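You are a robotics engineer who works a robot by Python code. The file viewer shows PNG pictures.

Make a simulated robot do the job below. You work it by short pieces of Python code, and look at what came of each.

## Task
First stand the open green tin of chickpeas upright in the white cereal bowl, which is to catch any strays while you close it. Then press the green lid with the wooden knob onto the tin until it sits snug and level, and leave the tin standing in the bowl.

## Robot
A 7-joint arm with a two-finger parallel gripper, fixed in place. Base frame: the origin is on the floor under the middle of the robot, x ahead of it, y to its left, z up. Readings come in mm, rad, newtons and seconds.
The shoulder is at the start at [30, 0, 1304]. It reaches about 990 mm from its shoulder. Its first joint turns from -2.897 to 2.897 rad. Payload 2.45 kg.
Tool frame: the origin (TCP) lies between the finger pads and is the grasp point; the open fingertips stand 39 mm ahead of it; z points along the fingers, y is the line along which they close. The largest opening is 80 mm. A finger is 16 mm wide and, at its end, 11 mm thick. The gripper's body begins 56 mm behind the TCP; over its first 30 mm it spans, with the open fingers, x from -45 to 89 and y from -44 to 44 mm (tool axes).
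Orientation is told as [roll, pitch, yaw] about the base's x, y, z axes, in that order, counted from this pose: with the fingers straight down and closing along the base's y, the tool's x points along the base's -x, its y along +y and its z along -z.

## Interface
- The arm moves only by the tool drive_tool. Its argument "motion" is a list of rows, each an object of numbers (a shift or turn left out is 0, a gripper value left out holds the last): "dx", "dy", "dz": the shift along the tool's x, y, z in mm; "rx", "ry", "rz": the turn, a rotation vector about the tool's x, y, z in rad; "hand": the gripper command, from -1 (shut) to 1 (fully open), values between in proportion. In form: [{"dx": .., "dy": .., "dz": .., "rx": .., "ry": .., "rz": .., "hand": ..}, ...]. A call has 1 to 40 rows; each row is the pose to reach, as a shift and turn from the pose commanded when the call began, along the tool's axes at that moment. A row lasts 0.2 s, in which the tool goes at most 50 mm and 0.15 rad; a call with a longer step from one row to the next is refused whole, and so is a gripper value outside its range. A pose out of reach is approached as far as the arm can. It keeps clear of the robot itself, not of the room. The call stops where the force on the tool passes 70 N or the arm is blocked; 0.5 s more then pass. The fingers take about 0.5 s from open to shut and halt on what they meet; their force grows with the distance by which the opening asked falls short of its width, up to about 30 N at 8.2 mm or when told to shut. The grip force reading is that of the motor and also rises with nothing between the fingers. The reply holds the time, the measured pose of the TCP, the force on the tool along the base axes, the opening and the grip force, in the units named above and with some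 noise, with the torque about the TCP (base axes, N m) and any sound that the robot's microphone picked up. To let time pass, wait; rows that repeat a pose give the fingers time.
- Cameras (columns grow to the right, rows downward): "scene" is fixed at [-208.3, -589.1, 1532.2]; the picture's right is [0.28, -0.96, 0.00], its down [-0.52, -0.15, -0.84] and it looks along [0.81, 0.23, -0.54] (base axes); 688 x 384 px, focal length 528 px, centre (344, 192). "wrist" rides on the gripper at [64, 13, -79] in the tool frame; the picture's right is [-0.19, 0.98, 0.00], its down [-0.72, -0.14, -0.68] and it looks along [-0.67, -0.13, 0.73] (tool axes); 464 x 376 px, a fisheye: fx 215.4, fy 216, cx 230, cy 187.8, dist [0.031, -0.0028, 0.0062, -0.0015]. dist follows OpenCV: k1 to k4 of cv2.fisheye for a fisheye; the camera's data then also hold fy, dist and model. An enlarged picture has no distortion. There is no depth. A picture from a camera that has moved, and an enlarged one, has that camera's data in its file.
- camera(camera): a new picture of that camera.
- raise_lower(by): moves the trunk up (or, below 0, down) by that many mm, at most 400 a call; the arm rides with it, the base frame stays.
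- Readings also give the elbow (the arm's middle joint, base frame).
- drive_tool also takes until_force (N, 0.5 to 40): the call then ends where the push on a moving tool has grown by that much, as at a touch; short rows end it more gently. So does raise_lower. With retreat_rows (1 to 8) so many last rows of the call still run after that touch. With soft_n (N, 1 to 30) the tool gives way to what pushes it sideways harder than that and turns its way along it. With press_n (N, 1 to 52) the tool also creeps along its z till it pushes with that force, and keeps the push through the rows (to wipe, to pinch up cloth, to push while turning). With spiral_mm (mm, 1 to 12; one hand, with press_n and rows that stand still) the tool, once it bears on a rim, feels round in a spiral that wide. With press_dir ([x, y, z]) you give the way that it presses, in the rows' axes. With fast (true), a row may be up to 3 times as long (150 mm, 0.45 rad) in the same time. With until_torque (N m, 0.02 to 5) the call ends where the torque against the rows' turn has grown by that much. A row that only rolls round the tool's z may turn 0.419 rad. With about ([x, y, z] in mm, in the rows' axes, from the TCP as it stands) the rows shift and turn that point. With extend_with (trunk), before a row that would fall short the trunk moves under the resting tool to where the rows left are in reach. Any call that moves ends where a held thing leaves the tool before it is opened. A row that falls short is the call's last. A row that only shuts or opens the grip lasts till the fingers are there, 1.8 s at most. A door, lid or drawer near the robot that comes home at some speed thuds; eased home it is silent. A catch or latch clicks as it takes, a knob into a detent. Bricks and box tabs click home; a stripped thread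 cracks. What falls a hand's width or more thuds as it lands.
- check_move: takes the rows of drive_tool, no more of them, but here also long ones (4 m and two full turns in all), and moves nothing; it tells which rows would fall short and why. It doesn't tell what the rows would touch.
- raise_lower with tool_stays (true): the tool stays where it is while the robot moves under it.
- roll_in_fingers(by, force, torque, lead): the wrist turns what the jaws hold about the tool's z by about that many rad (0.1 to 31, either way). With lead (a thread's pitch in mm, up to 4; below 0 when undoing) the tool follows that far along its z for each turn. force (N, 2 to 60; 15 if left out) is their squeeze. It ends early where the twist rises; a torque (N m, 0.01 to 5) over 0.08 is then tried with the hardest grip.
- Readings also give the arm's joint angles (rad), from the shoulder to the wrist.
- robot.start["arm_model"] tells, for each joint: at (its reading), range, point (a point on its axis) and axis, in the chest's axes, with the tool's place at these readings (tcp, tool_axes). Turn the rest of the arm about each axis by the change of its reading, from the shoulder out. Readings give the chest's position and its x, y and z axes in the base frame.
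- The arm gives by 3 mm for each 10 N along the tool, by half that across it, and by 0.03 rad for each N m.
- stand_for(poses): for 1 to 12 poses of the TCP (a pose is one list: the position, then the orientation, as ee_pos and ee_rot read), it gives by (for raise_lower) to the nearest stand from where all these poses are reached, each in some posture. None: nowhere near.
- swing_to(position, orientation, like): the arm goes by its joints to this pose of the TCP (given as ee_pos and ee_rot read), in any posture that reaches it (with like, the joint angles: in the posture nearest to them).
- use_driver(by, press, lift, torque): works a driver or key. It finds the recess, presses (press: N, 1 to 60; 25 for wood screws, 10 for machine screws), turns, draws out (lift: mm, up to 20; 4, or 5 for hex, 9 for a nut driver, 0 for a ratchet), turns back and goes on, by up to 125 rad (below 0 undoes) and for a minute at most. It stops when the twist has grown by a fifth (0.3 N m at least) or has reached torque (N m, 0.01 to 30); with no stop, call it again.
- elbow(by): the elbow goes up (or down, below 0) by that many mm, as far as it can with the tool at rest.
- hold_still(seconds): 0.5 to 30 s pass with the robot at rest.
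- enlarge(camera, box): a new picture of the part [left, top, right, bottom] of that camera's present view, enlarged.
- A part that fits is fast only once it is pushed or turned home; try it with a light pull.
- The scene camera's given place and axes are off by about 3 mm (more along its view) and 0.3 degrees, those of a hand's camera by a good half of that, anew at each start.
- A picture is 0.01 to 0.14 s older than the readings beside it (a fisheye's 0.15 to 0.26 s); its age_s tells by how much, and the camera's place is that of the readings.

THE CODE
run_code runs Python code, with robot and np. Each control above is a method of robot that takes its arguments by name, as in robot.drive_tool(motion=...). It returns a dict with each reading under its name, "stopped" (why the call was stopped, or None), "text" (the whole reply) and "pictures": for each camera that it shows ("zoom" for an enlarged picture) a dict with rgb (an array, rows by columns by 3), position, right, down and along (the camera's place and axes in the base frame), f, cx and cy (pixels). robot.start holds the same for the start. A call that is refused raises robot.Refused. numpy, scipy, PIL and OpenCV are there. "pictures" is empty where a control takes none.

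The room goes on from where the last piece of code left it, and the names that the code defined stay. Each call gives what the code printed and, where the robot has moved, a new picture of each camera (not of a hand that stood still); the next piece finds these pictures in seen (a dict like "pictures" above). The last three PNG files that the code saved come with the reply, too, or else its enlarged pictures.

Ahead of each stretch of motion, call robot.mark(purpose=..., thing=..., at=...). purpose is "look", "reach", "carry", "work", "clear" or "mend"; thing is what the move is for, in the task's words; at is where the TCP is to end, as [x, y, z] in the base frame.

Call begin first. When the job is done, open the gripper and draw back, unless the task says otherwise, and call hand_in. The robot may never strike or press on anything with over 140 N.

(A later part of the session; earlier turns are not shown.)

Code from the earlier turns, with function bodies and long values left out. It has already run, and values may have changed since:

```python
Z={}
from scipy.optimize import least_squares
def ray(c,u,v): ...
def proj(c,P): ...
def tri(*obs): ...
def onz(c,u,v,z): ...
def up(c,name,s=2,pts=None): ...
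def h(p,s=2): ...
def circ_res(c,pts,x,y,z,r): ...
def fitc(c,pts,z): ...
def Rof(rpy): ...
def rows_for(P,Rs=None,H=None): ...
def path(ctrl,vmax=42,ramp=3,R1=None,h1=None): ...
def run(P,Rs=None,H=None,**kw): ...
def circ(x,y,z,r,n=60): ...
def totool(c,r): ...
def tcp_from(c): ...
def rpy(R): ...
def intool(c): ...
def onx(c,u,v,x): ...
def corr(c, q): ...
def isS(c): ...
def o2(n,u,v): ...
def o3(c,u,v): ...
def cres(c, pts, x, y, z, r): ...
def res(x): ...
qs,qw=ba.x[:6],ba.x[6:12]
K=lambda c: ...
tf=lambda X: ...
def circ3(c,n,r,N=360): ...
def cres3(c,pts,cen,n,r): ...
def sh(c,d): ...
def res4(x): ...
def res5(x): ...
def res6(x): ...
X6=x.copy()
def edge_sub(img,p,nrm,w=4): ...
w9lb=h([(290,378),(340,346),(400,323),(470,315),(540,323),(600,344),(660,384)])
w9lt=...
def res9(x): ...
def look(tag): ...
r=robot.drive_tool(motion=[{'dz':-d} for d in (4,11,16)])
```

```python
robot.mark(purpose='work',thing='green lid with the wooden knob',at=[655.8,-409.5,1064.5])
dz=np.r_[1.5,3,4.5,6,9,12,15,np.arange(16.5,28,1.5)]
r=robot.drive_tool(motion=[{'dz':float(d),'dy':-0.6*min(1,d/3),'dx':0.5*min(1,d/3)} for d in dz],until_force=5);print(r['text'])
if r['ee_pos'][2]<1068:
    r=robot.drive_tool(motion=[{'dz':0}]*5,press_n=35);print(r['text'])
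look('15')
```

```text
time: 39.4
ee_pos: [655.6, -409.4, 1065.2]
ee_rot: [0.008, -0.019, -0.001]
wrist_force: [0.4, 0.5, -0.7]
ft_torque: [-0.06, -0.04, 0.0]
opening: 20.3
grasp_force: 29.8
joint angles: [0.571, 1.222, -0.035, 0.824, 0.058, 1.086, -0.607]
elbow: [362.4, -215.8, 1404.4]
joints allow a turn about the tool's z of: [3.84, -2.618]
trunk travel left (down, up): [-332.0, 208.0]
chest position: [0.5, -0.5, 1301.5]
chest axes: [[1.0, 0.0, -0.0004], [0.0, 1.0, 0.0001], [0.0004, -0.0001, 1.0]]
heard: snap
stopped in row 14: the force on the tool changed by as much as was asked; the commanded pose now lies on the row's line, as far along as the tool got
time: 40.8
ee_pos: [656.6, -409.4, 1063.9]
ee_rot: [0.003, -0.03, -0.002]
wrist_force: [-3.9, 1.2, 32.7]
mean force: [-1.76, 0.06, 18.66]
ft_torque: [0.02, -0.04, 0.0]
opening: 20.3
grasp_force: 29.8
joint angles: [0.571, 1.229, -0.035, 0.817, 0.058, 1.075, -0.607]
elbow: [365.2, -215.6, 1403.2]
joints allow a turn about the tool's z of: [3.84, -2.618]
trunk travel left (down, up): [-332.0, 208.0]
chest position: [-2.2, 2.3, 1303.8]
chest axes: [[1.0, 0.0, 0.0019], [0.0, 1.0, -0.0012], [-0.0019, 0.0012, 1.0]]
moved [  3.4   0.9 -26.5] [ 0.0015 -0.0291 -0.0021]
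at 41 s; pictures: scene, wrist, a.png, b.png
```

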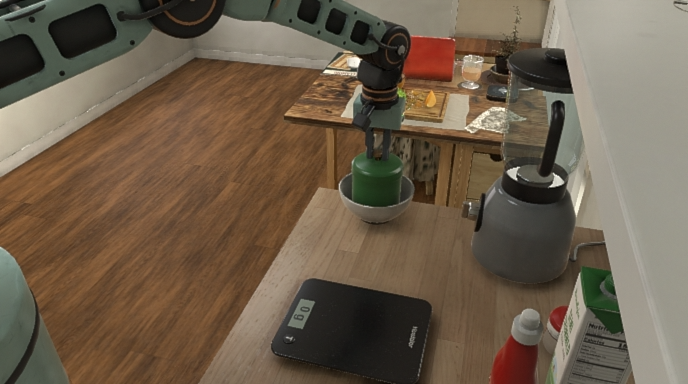

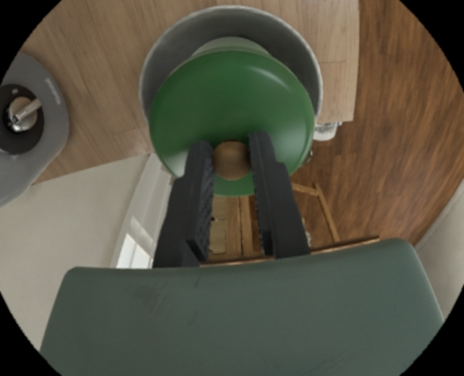

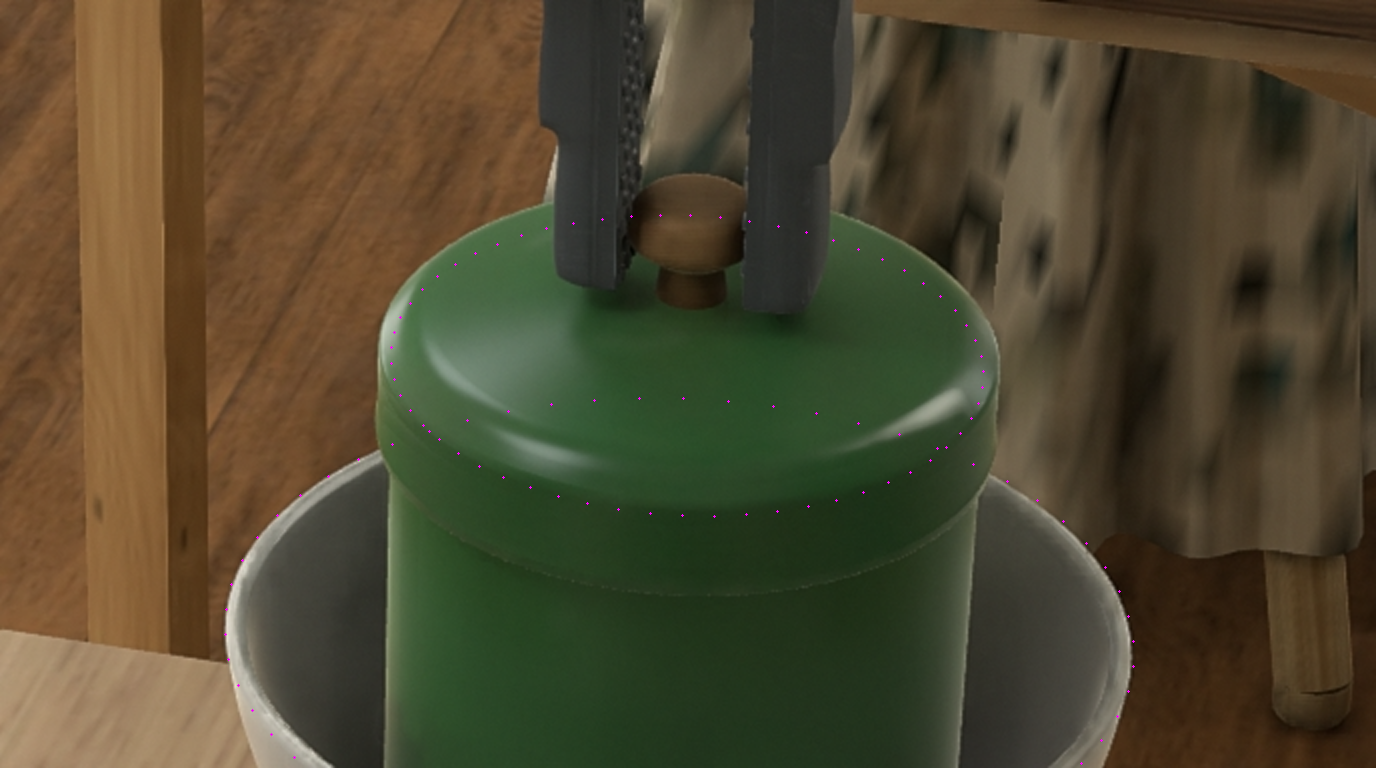

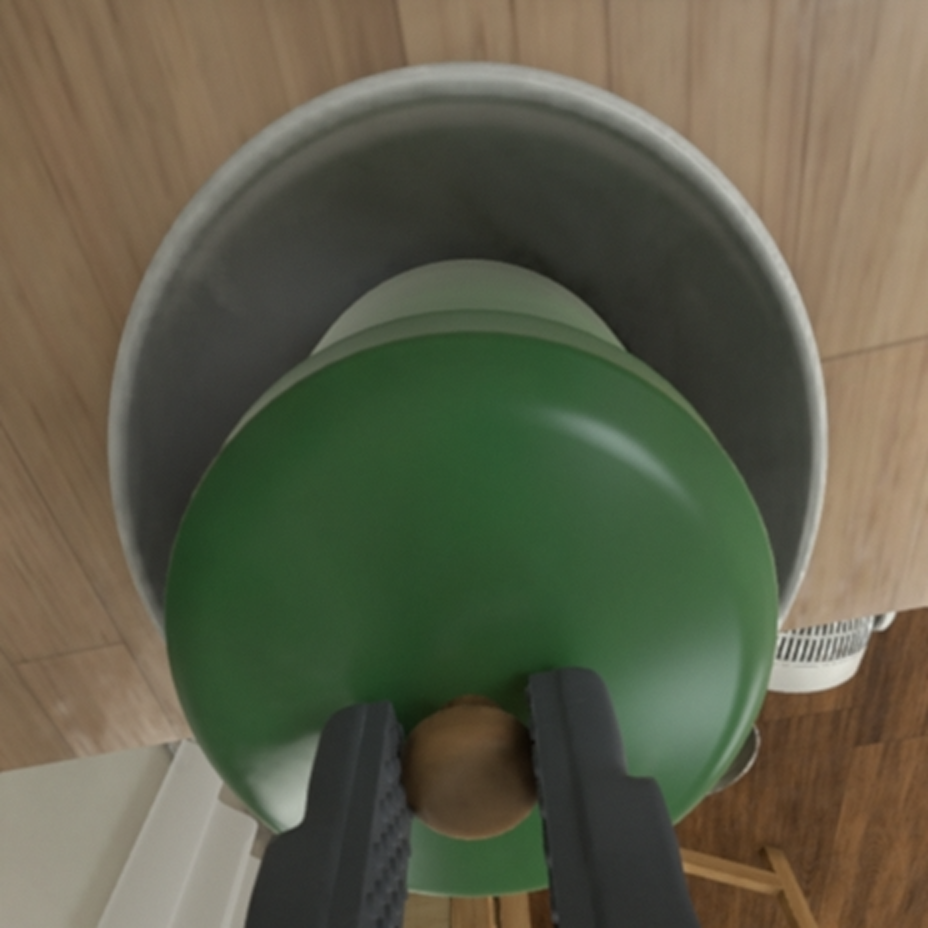

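```python
r=robot.drive_tool(motion=[{'dz':-d} for d in (4,9,13,16,16,16)]);print(r['text'])
```

```text
time: 42.0
ee_pos: [656.7, -409.9, 1063.6]
ee_rot: [0.006, -0.021, -0.002]
wrist_force: [-0.6, -0.1, 4.4]
mean force: [-0.9, 0.98, 4.55]
ft_torque: [-0.03, -0.08, 0.02]
opening: 20.3
grasp_force: 30.0
joint angles: [0.572, 1.225, -0.035, 0.82, 0.058, 1.084, -0.607]
elbow: [360.4, -214.1, 1406.6]
joints allow a turn about the tool's z of: [3.84, -2.618]
trunk travel left (down, up): [-332.0, 208.0]
chest position: [0.8, -0.8, 1303.8]
chest axes: [[1.0, 0.0, 0.0], [0.0, 1.0, -0.0001], [0.0, 0.0001, 1.0]]
at 42 s; pictures: scene, wrist
```

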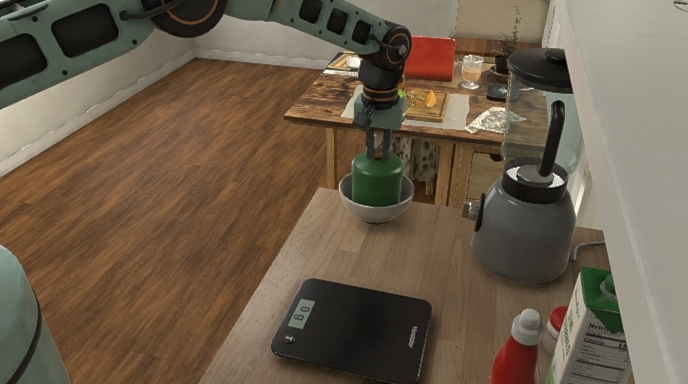

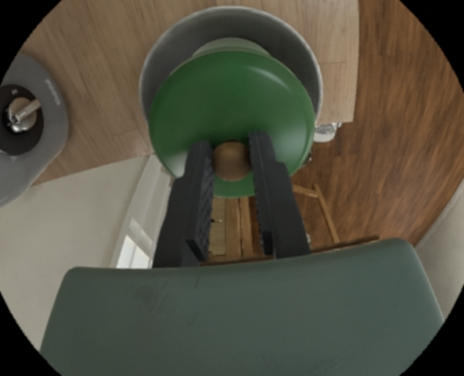

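```python
r=robot.drive_tool(motion=[{'dz':-d} for d in (1.5,2.7,3.4,3.4,3.4,3.4)]);print(r['text'])
```

```text
time: 43.9
ee_pos: [656.3, -407.8, 1065.7]
ee_rot: [0.007, -0.018, -0.003]
wrist_force: [1.7, -1.2, 0.9]
mean force: [0.38, -0.79, -0.07]
ft_torque: [-0.06, -0.05, 0.0]
opening: 20.3
grasp_force: 29.7
joint angles: [0.569, 1.22, -0.035, 0.827, 0.056, 1.084, -0.606]
elbow: [362.4, -215.1, 1405.0]
joints allow a turn about the tool's z of: [3.84, -2.618]
trunk travel left (down, up): [-332.0, 208.0]
chest position: [1.2, -1.2, 1303.9]
chest axes: [[1.0, 0.0, -0.0004], [0.0, 1.0, 0.0002], [0.0004, -0.0002, 1.0]]
heard: pop
at 44 s; pictures: scene, wrist
```

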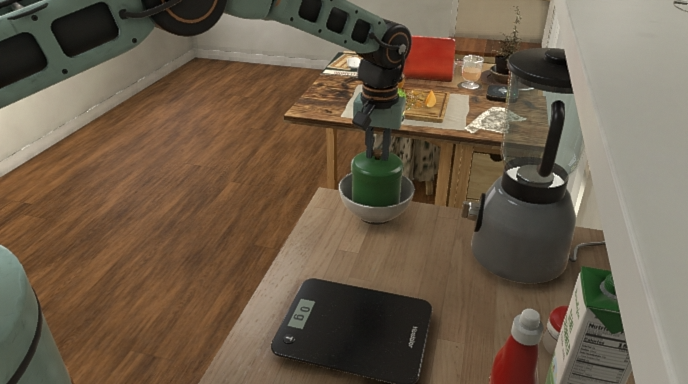

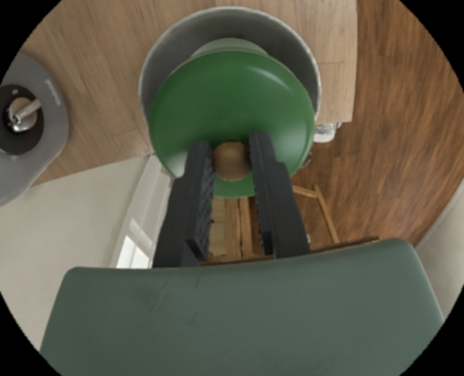

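```python
look('16')
def refine(img,pts,cen,w=2.5):
    out=[]
    for q in pts:
        n=np.array(q)-cen;n/=np.linalg.norm(n);e=edge_sub(img,q,n,w+1.5);out.append(edge_sub(img,e,n,w))
    return out
ez=np.array([0,0,1.])
for tag in ['9','10','11','12','13','14','15','16']:
    c=corr(intool(Z['w'+tag]),qw);im=c['rgb']
    lb=refine(im,w9lb[2:5],np.array([235,305]));lt=refine(im,w9lt[:12],np.array([235,305]))
    def rs(x):
        n=np.array([x[0],x[1],1]);k=np.array([0.3,0.9,10+x[2]])
        return np.r_[cres3(c,lb,k+38.6*n,n,49.6),cres3(c,lt,k+21.8*n,n,49.43)]
    f=least_squares(rs,[0,0,0])
    tb=edge_sub(im,(235,132.5),(0,1),6)
    print(tag,'lid in hand',f.x.round(4),round(np.std(f.fun),2),'near edge',np.round(lb[1][1],2),'tin base edge',tb[1].round(2),'hand',rpy(tcp_from(Z['w'+tag])[1]))
```

```text
moved [  2.8   2.3 -25.8] [ 0.0092 -0.0167 -0.0024]
9 lid in hand [ 0.0189 -0.0009 -0.898 ] 2.53 near edge 156.53 tin base edge 133.65 hand [ 0.0088 -0.0158 -0.001 ]
10 lid in hand [ 0.0128 -0.0019 -0.858 ] 2.17 near edge 156.28 tin base edge 135.31 hand [ 0.0099 -0.0131 -0.0023]
11 lid in hand [ 0.0216 -0.0059 -0.8982] 3.12 near edge 155.28 tin base edge 132.8 hand [ 0.0079 -0.0232 -0.0023]
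12 lid in hand [ 0.0228 -0.0042 -0.9439] 3.1 near edge 155.19 tin base edge 132.33 hand [ 0.0067 -0.0206 -0.0023]
13 lid in hand [ 0.0228 -0.0057 -1.0157] 3.58 near edge 155.23 tin base edge 131.7 hand [ 0.0088 -0.0149 -0.0012]
14 lid in hand [ 0.0208 -0.0015 -0.5539] 1.35 near edge 155.23 tin base edge 130.75 hand [ 0.0115 -0.0162 -0.0025]
15 lid in hand [ 0.0306  0.0068 -0.7354] 1.41 near edge 153.9 tin base edge 129.17 hand [ 0.0015 -0.0291 -0.0021]
16 lid in hand [ 0.0248 -0.0003 -1.93  ] 3.21 near edge 155.17 tin base edge 131.83 hand [ 0.0092 -0.0167 -0.0024]
at 44 s; pictures: a.png, b.png
```

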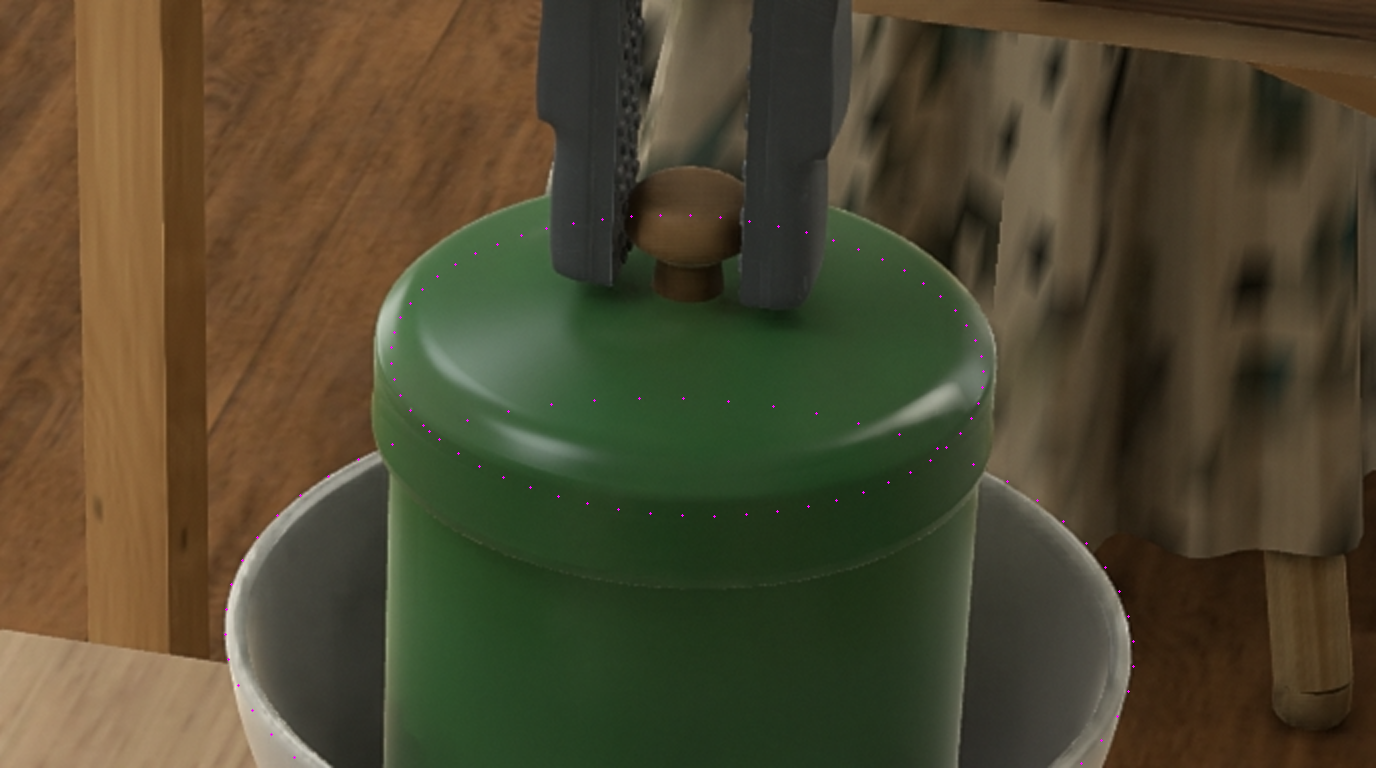

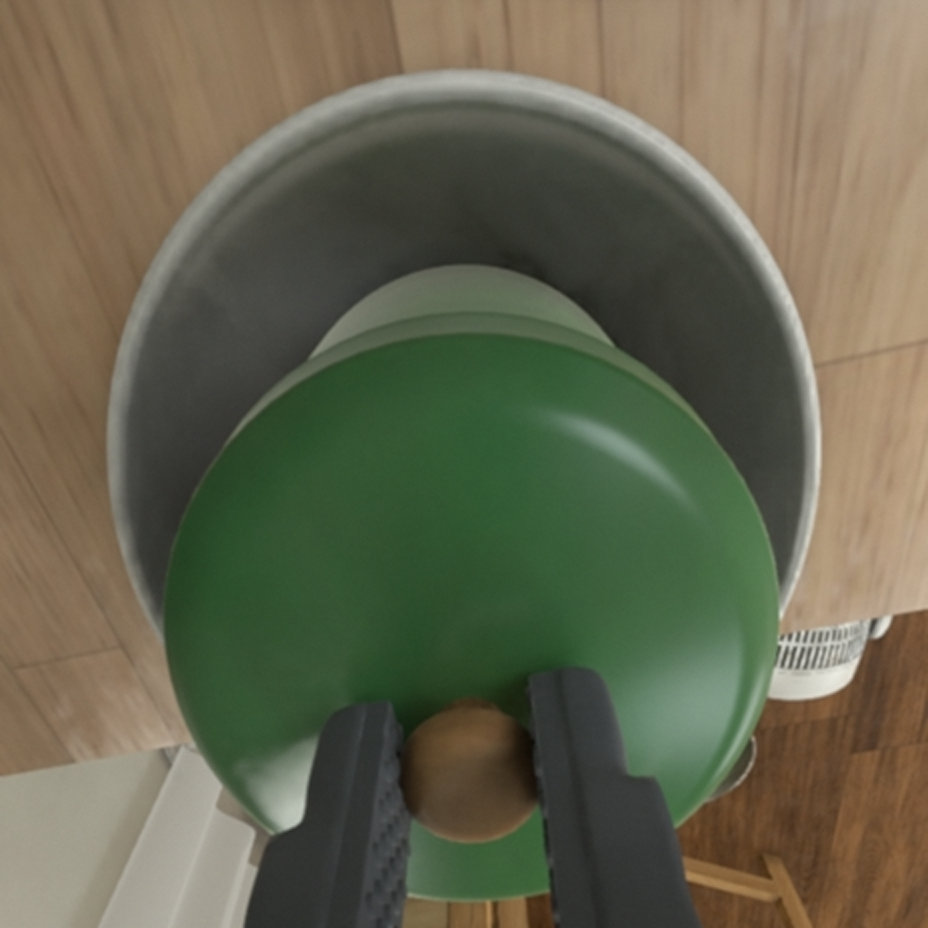

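```python
robot.mark(purpose='mend',thing='green lid with the wooden knob',at=[656,-409.5,1082])
r=robot.drive_tool(motion=[{'dz':-d} for d in (4,11,17)]);print(r['text'])
robot.mark(purpose='work',thing='green lid with the wooden knob',at=[656,-409.5,1064])
dz=np.r_[1.5,3,4.5,6,9,12,np.arange(14,27,1.5)]
r=robot.drive_tool(motion=[{'dz':float(d),'dy':-0.4*min(1,d/3)} for d in dz],until_force=5);print(r['text'])
if r['ee_pos'][2]<1067:
    r=robot.drive_tool(motion=[{'dz':0}]*4,press_n=18);print(r['text'])
look('17')
```

```text
time: 44.9
ee_pos: [655.4, -409.4, 1080.1]
ee_rot: [0.011, -0.016, -0.002]
wrist_force: [-0.2, 0.1, -1.5]
ft_torque: [-0.01, 0.01, 0.0]
opening: 20.3
grasp_force: 30.0
joint angles: [0.571, 1.194, -0.035, 0.836, 0.056, 1.103, -0.606]
elbow: [360.1, -214.0, 1416.1]
joints allow a turn about the tool's z of: [3.84, -2.618]
trunk travel left (down, up): [-332.0, 208.0]
chest position: [1.1, -1.1, 1303.9]
chest axes: [[1.0, 0.0, -0.0003], [0.0, 1.0, 0.0001], [0.0003, -0.0001, 1.0]]
time: 47.8
ee_pos: [656.9, -410.9, 1065.5]
ee_rot: [0.008, -0.018, -0.001]
wrist_force: [0.1, -0.3, -1.3]
ft_torque: [-0.09, -0.03, -0.01]
opening: 20.3
grasp_force: 29.9
joint angles: [0.571, 1.223, -0.035, 0.822, 0.054, 1.086, -0.604]
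elbow: [359.9, -211.8, 1407.4]
joints allow a turn about the tool's z of: [3.84, -2.618]
trunk travel left (down, up): [-332.0, 208.0]
chest position: [1.2, -1.1, 1303.9]
chest axes: [[1.0, 0.0, -0.0004], [0.0, 1.0, 0.0002], [0.0004, -0.0002, 1.0]]
heard: snap
stopped in row 12: the force on the tool changed by as much as was asked; the commanded pose now lies on the row's line, as far along as the tool got
time: 48.8
ee_pos: [656.8, -410.9, 1065.3]
ee_rot: [0.005, -0.023, -0.001]
wrist_force: [-1.3, -0.2, 17.9]
mean force: [-0.06, -0.66, 10.65]
ft_torque: [0.02, 0.05, 0.02]
opening: 20.3
grasp_force: 30.4
joint angles: [0.571, 1.229, -0.033, 0.815, 0.056, 1.084, -0.606]
elbow: [360.9, -214.4, 1404.1]
joints allow a turn about the tool's z of: [3.84, -2.618]
trunk travel left (down, up): [-332.0, 208.0]
chest position: [-0.6, 1.5, 1302.6]
chest axes: [[1.0, 0.0, 0.0008], [0.0, 1.0, -0.0005], [-0.0008, 0.0005, 1.0]]
moved [  2.6   0.9 -28. ] [ 0.0071 -0.0228 -0.0028]
at 49 s; pictures: scene, wrist, a.png, b.png
```

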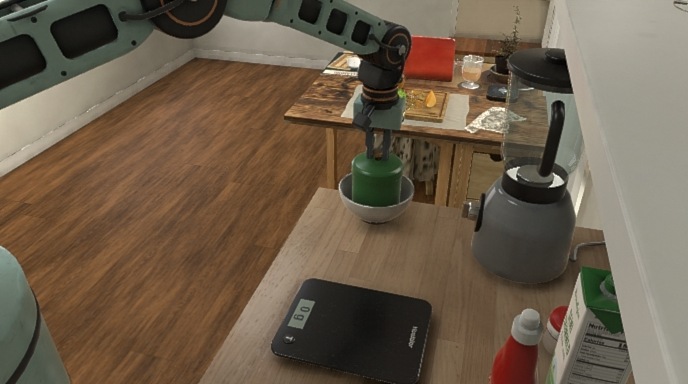

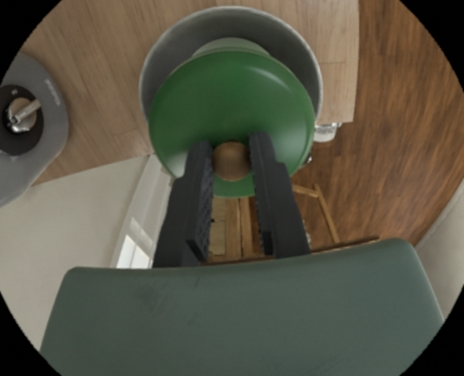

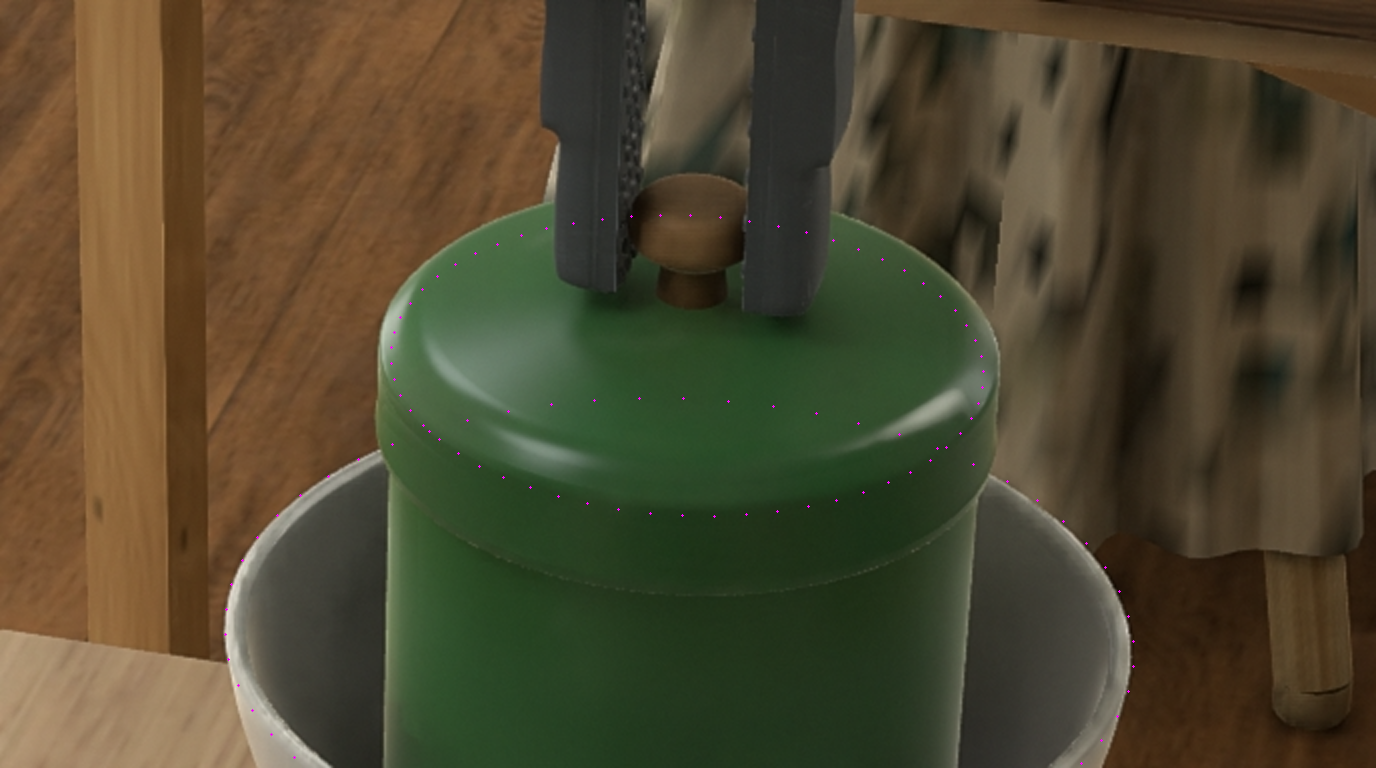

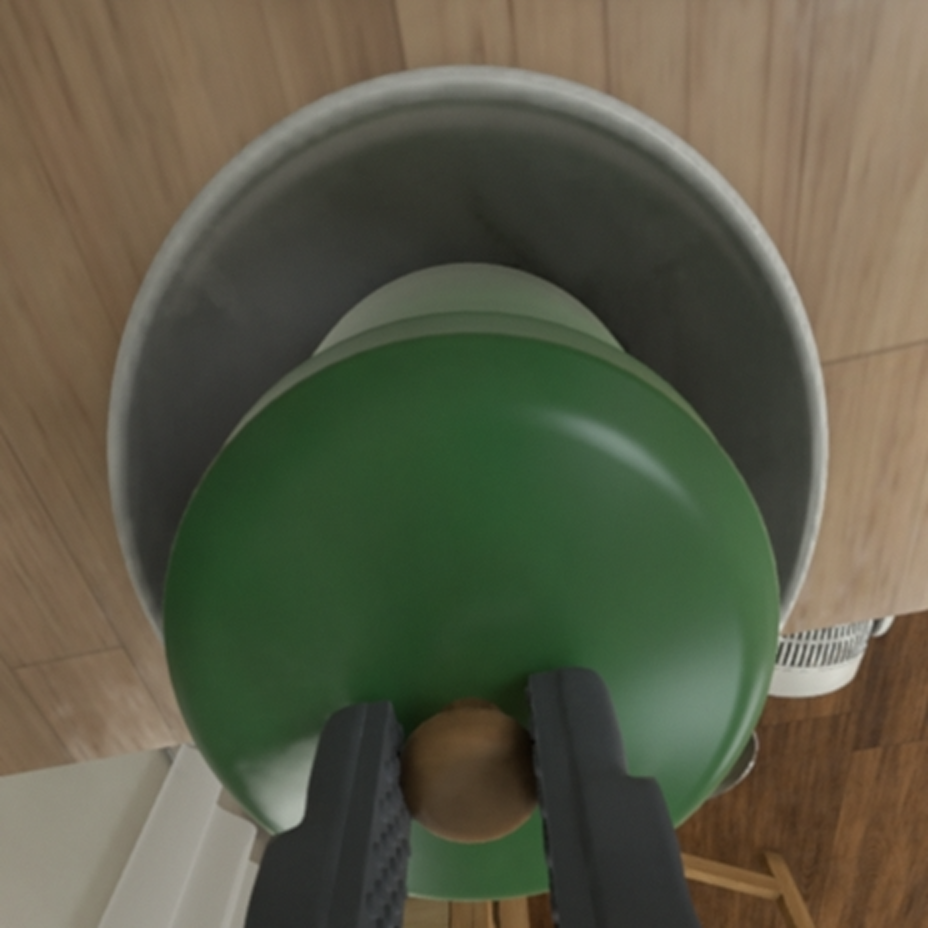

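```python
robot.mark(purpose='clear',thing='green lid with the wooden knob',at=[595,-380,1165])
M=[{'dz':-3.5},{'dz':-7},{'dz':-7,'hand':-0.25},{'dz':-14,'hand':-0.25},{'dz':-32,'hand':0},{'dz':-58,'dx':4,'dy':2,'hand':0.5},
   {'dz':-82,'dx':18,'dy':9,'hand':1},{'dz':-99,'dx':38,'dy':19},{'dz':-107,'dx':54,'dy':27},{'dz':-110,'dx':60,'dy':30}]
r=robot.drive_tool(motion=M);print(r['text'])
Z['sE']=robot.enlarge(camera='scene',box=[340,135,415,199])['pictures']['zoom']
Z['sE2']=robot.enlarge(camera='scene',box=[250,130,650,384])['pictures']['zoom']
Z['wE']=robot.enlarge(camera='wrist',box=[140,70,290,220])['pictures']['zoom']
A=np.r_[circ(*X6[3:7]),circ3(X6[7:10],[X6[10],X6[11],1],X6[12],60)]
up(Z['sE'],'a.png',2,proj(K(Z['sE']),A));up(Z['wE'],'b.png',2);up(Z['sE2'],'c.png',2)
```

```text
time: 56.1
ee_pos: [593.9, -378.4, 1162.3]
ee_rot: [0.006, -0.019, -0.004]
wrist_force: [-0.8, 0.1, 0.4]
ft_torque: [0.01, -0.01, 0.0]
opening: 80.0
grasp_force: 0.1
joint angles: [0.576, 0.88, -0.035, 1.251, 0.051, 0.998, -0.623]
elbow: [311.4, -185.1, 1532.7]
joints allow a turn about the tool's z of: [4.189, -2.793]
trunk travel left (down, up): [-332.0, 208.0]
chest position: [-0.3, -0.2, 1303.5]
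chest axes: [[1.0, 0.0, -0.0003], [0.0, 1.0, 0.0001], [0.0003, -0.0001, 1.0]]
at 56 s; pictures: scene, wrist, a.png, b.png, c.png
```

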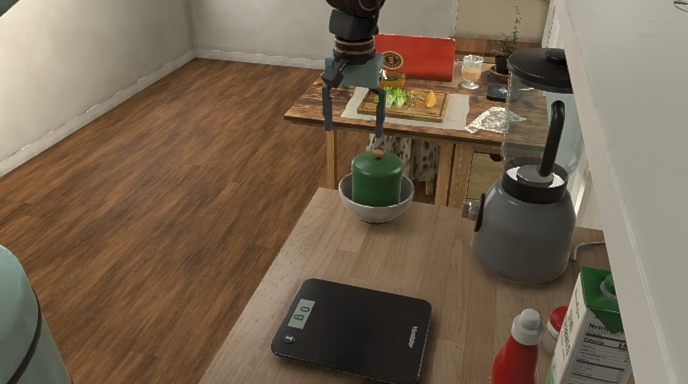

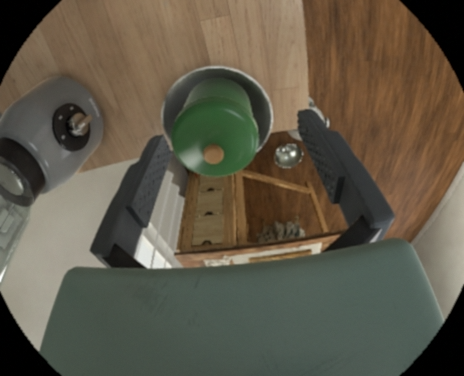

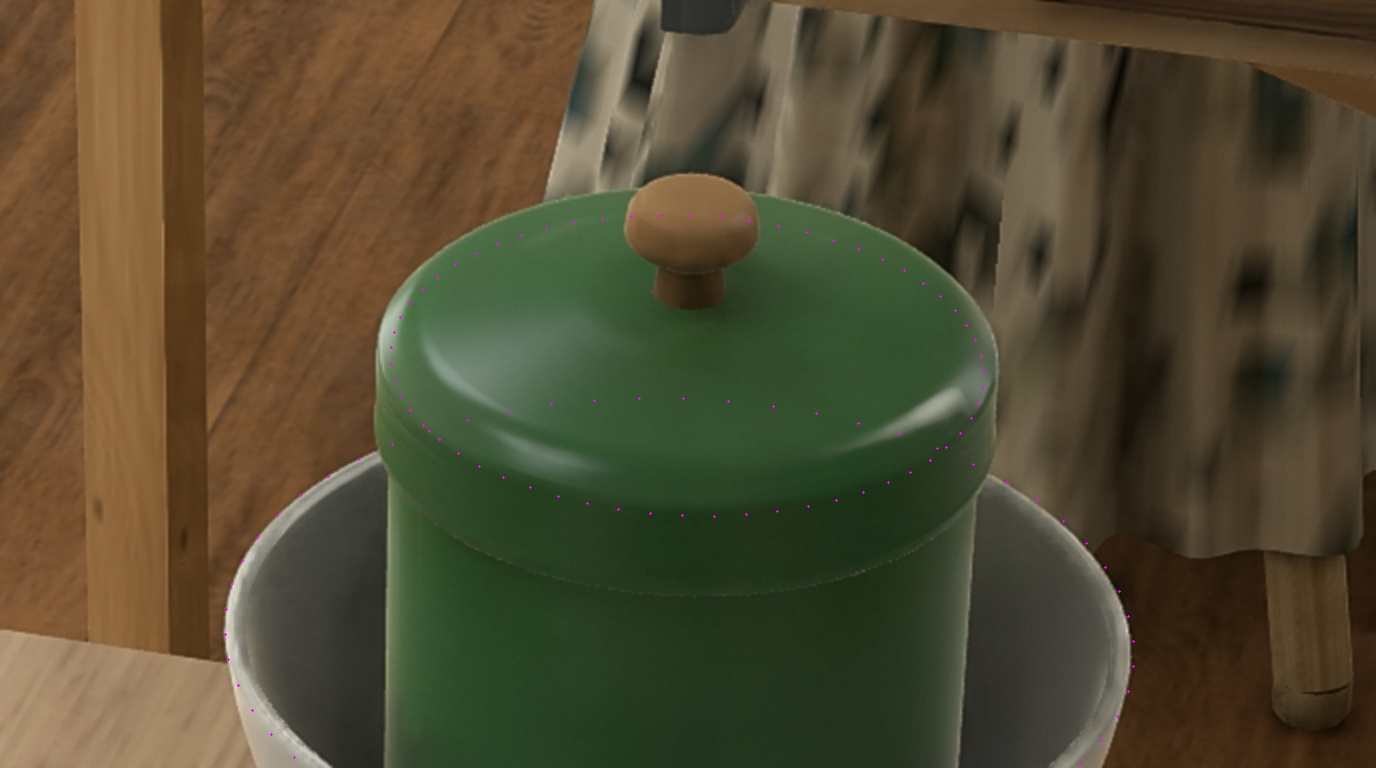

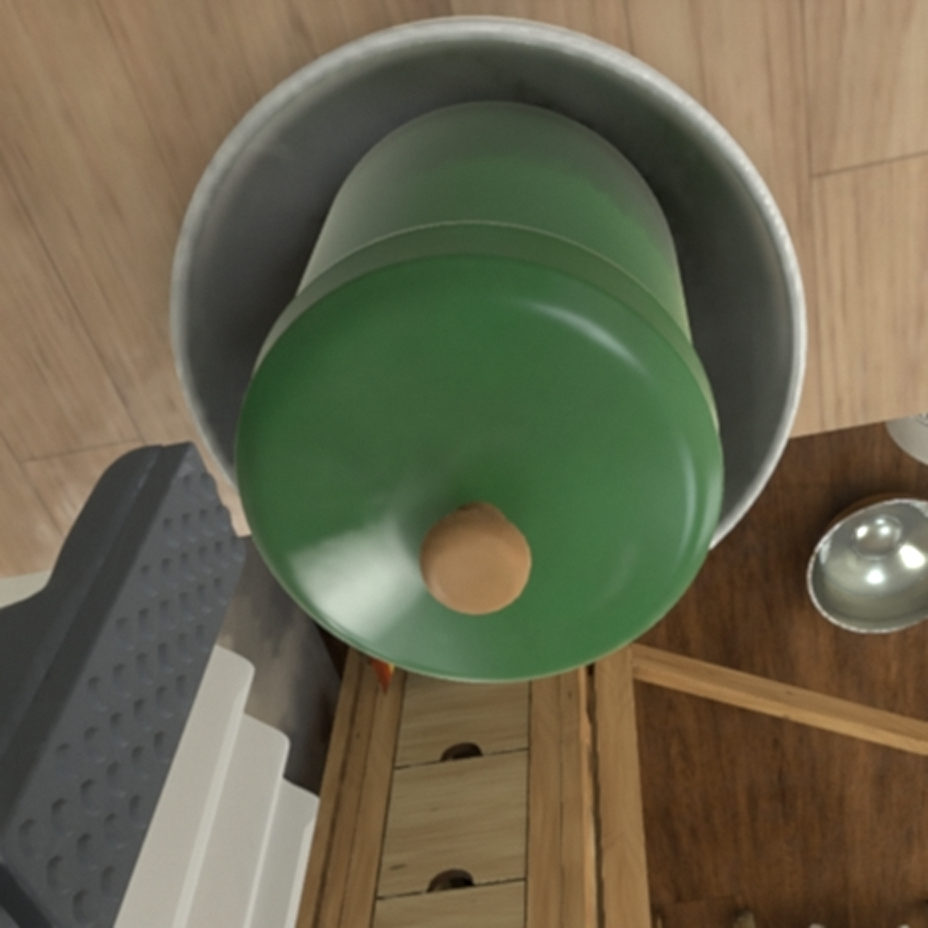

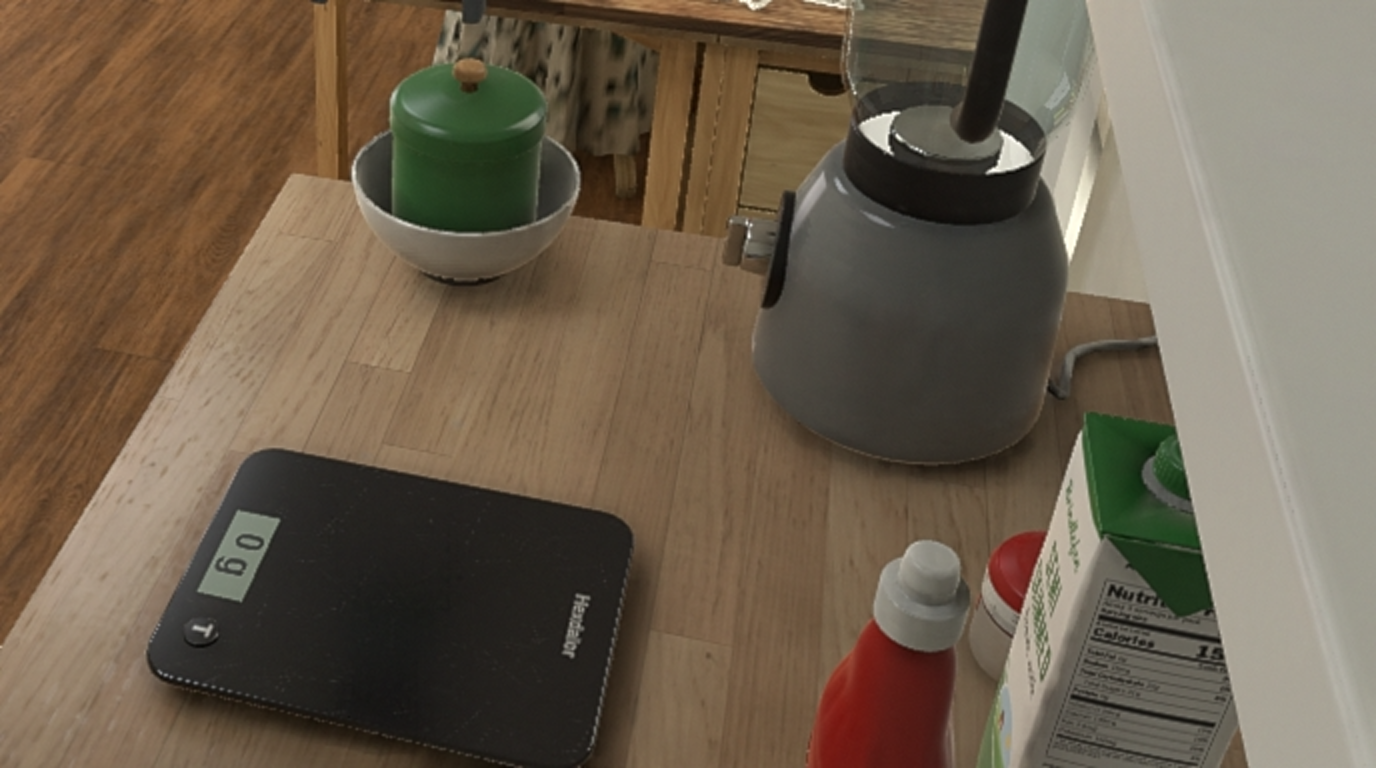

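Request:
hand_in()

```text
Handed in.
```

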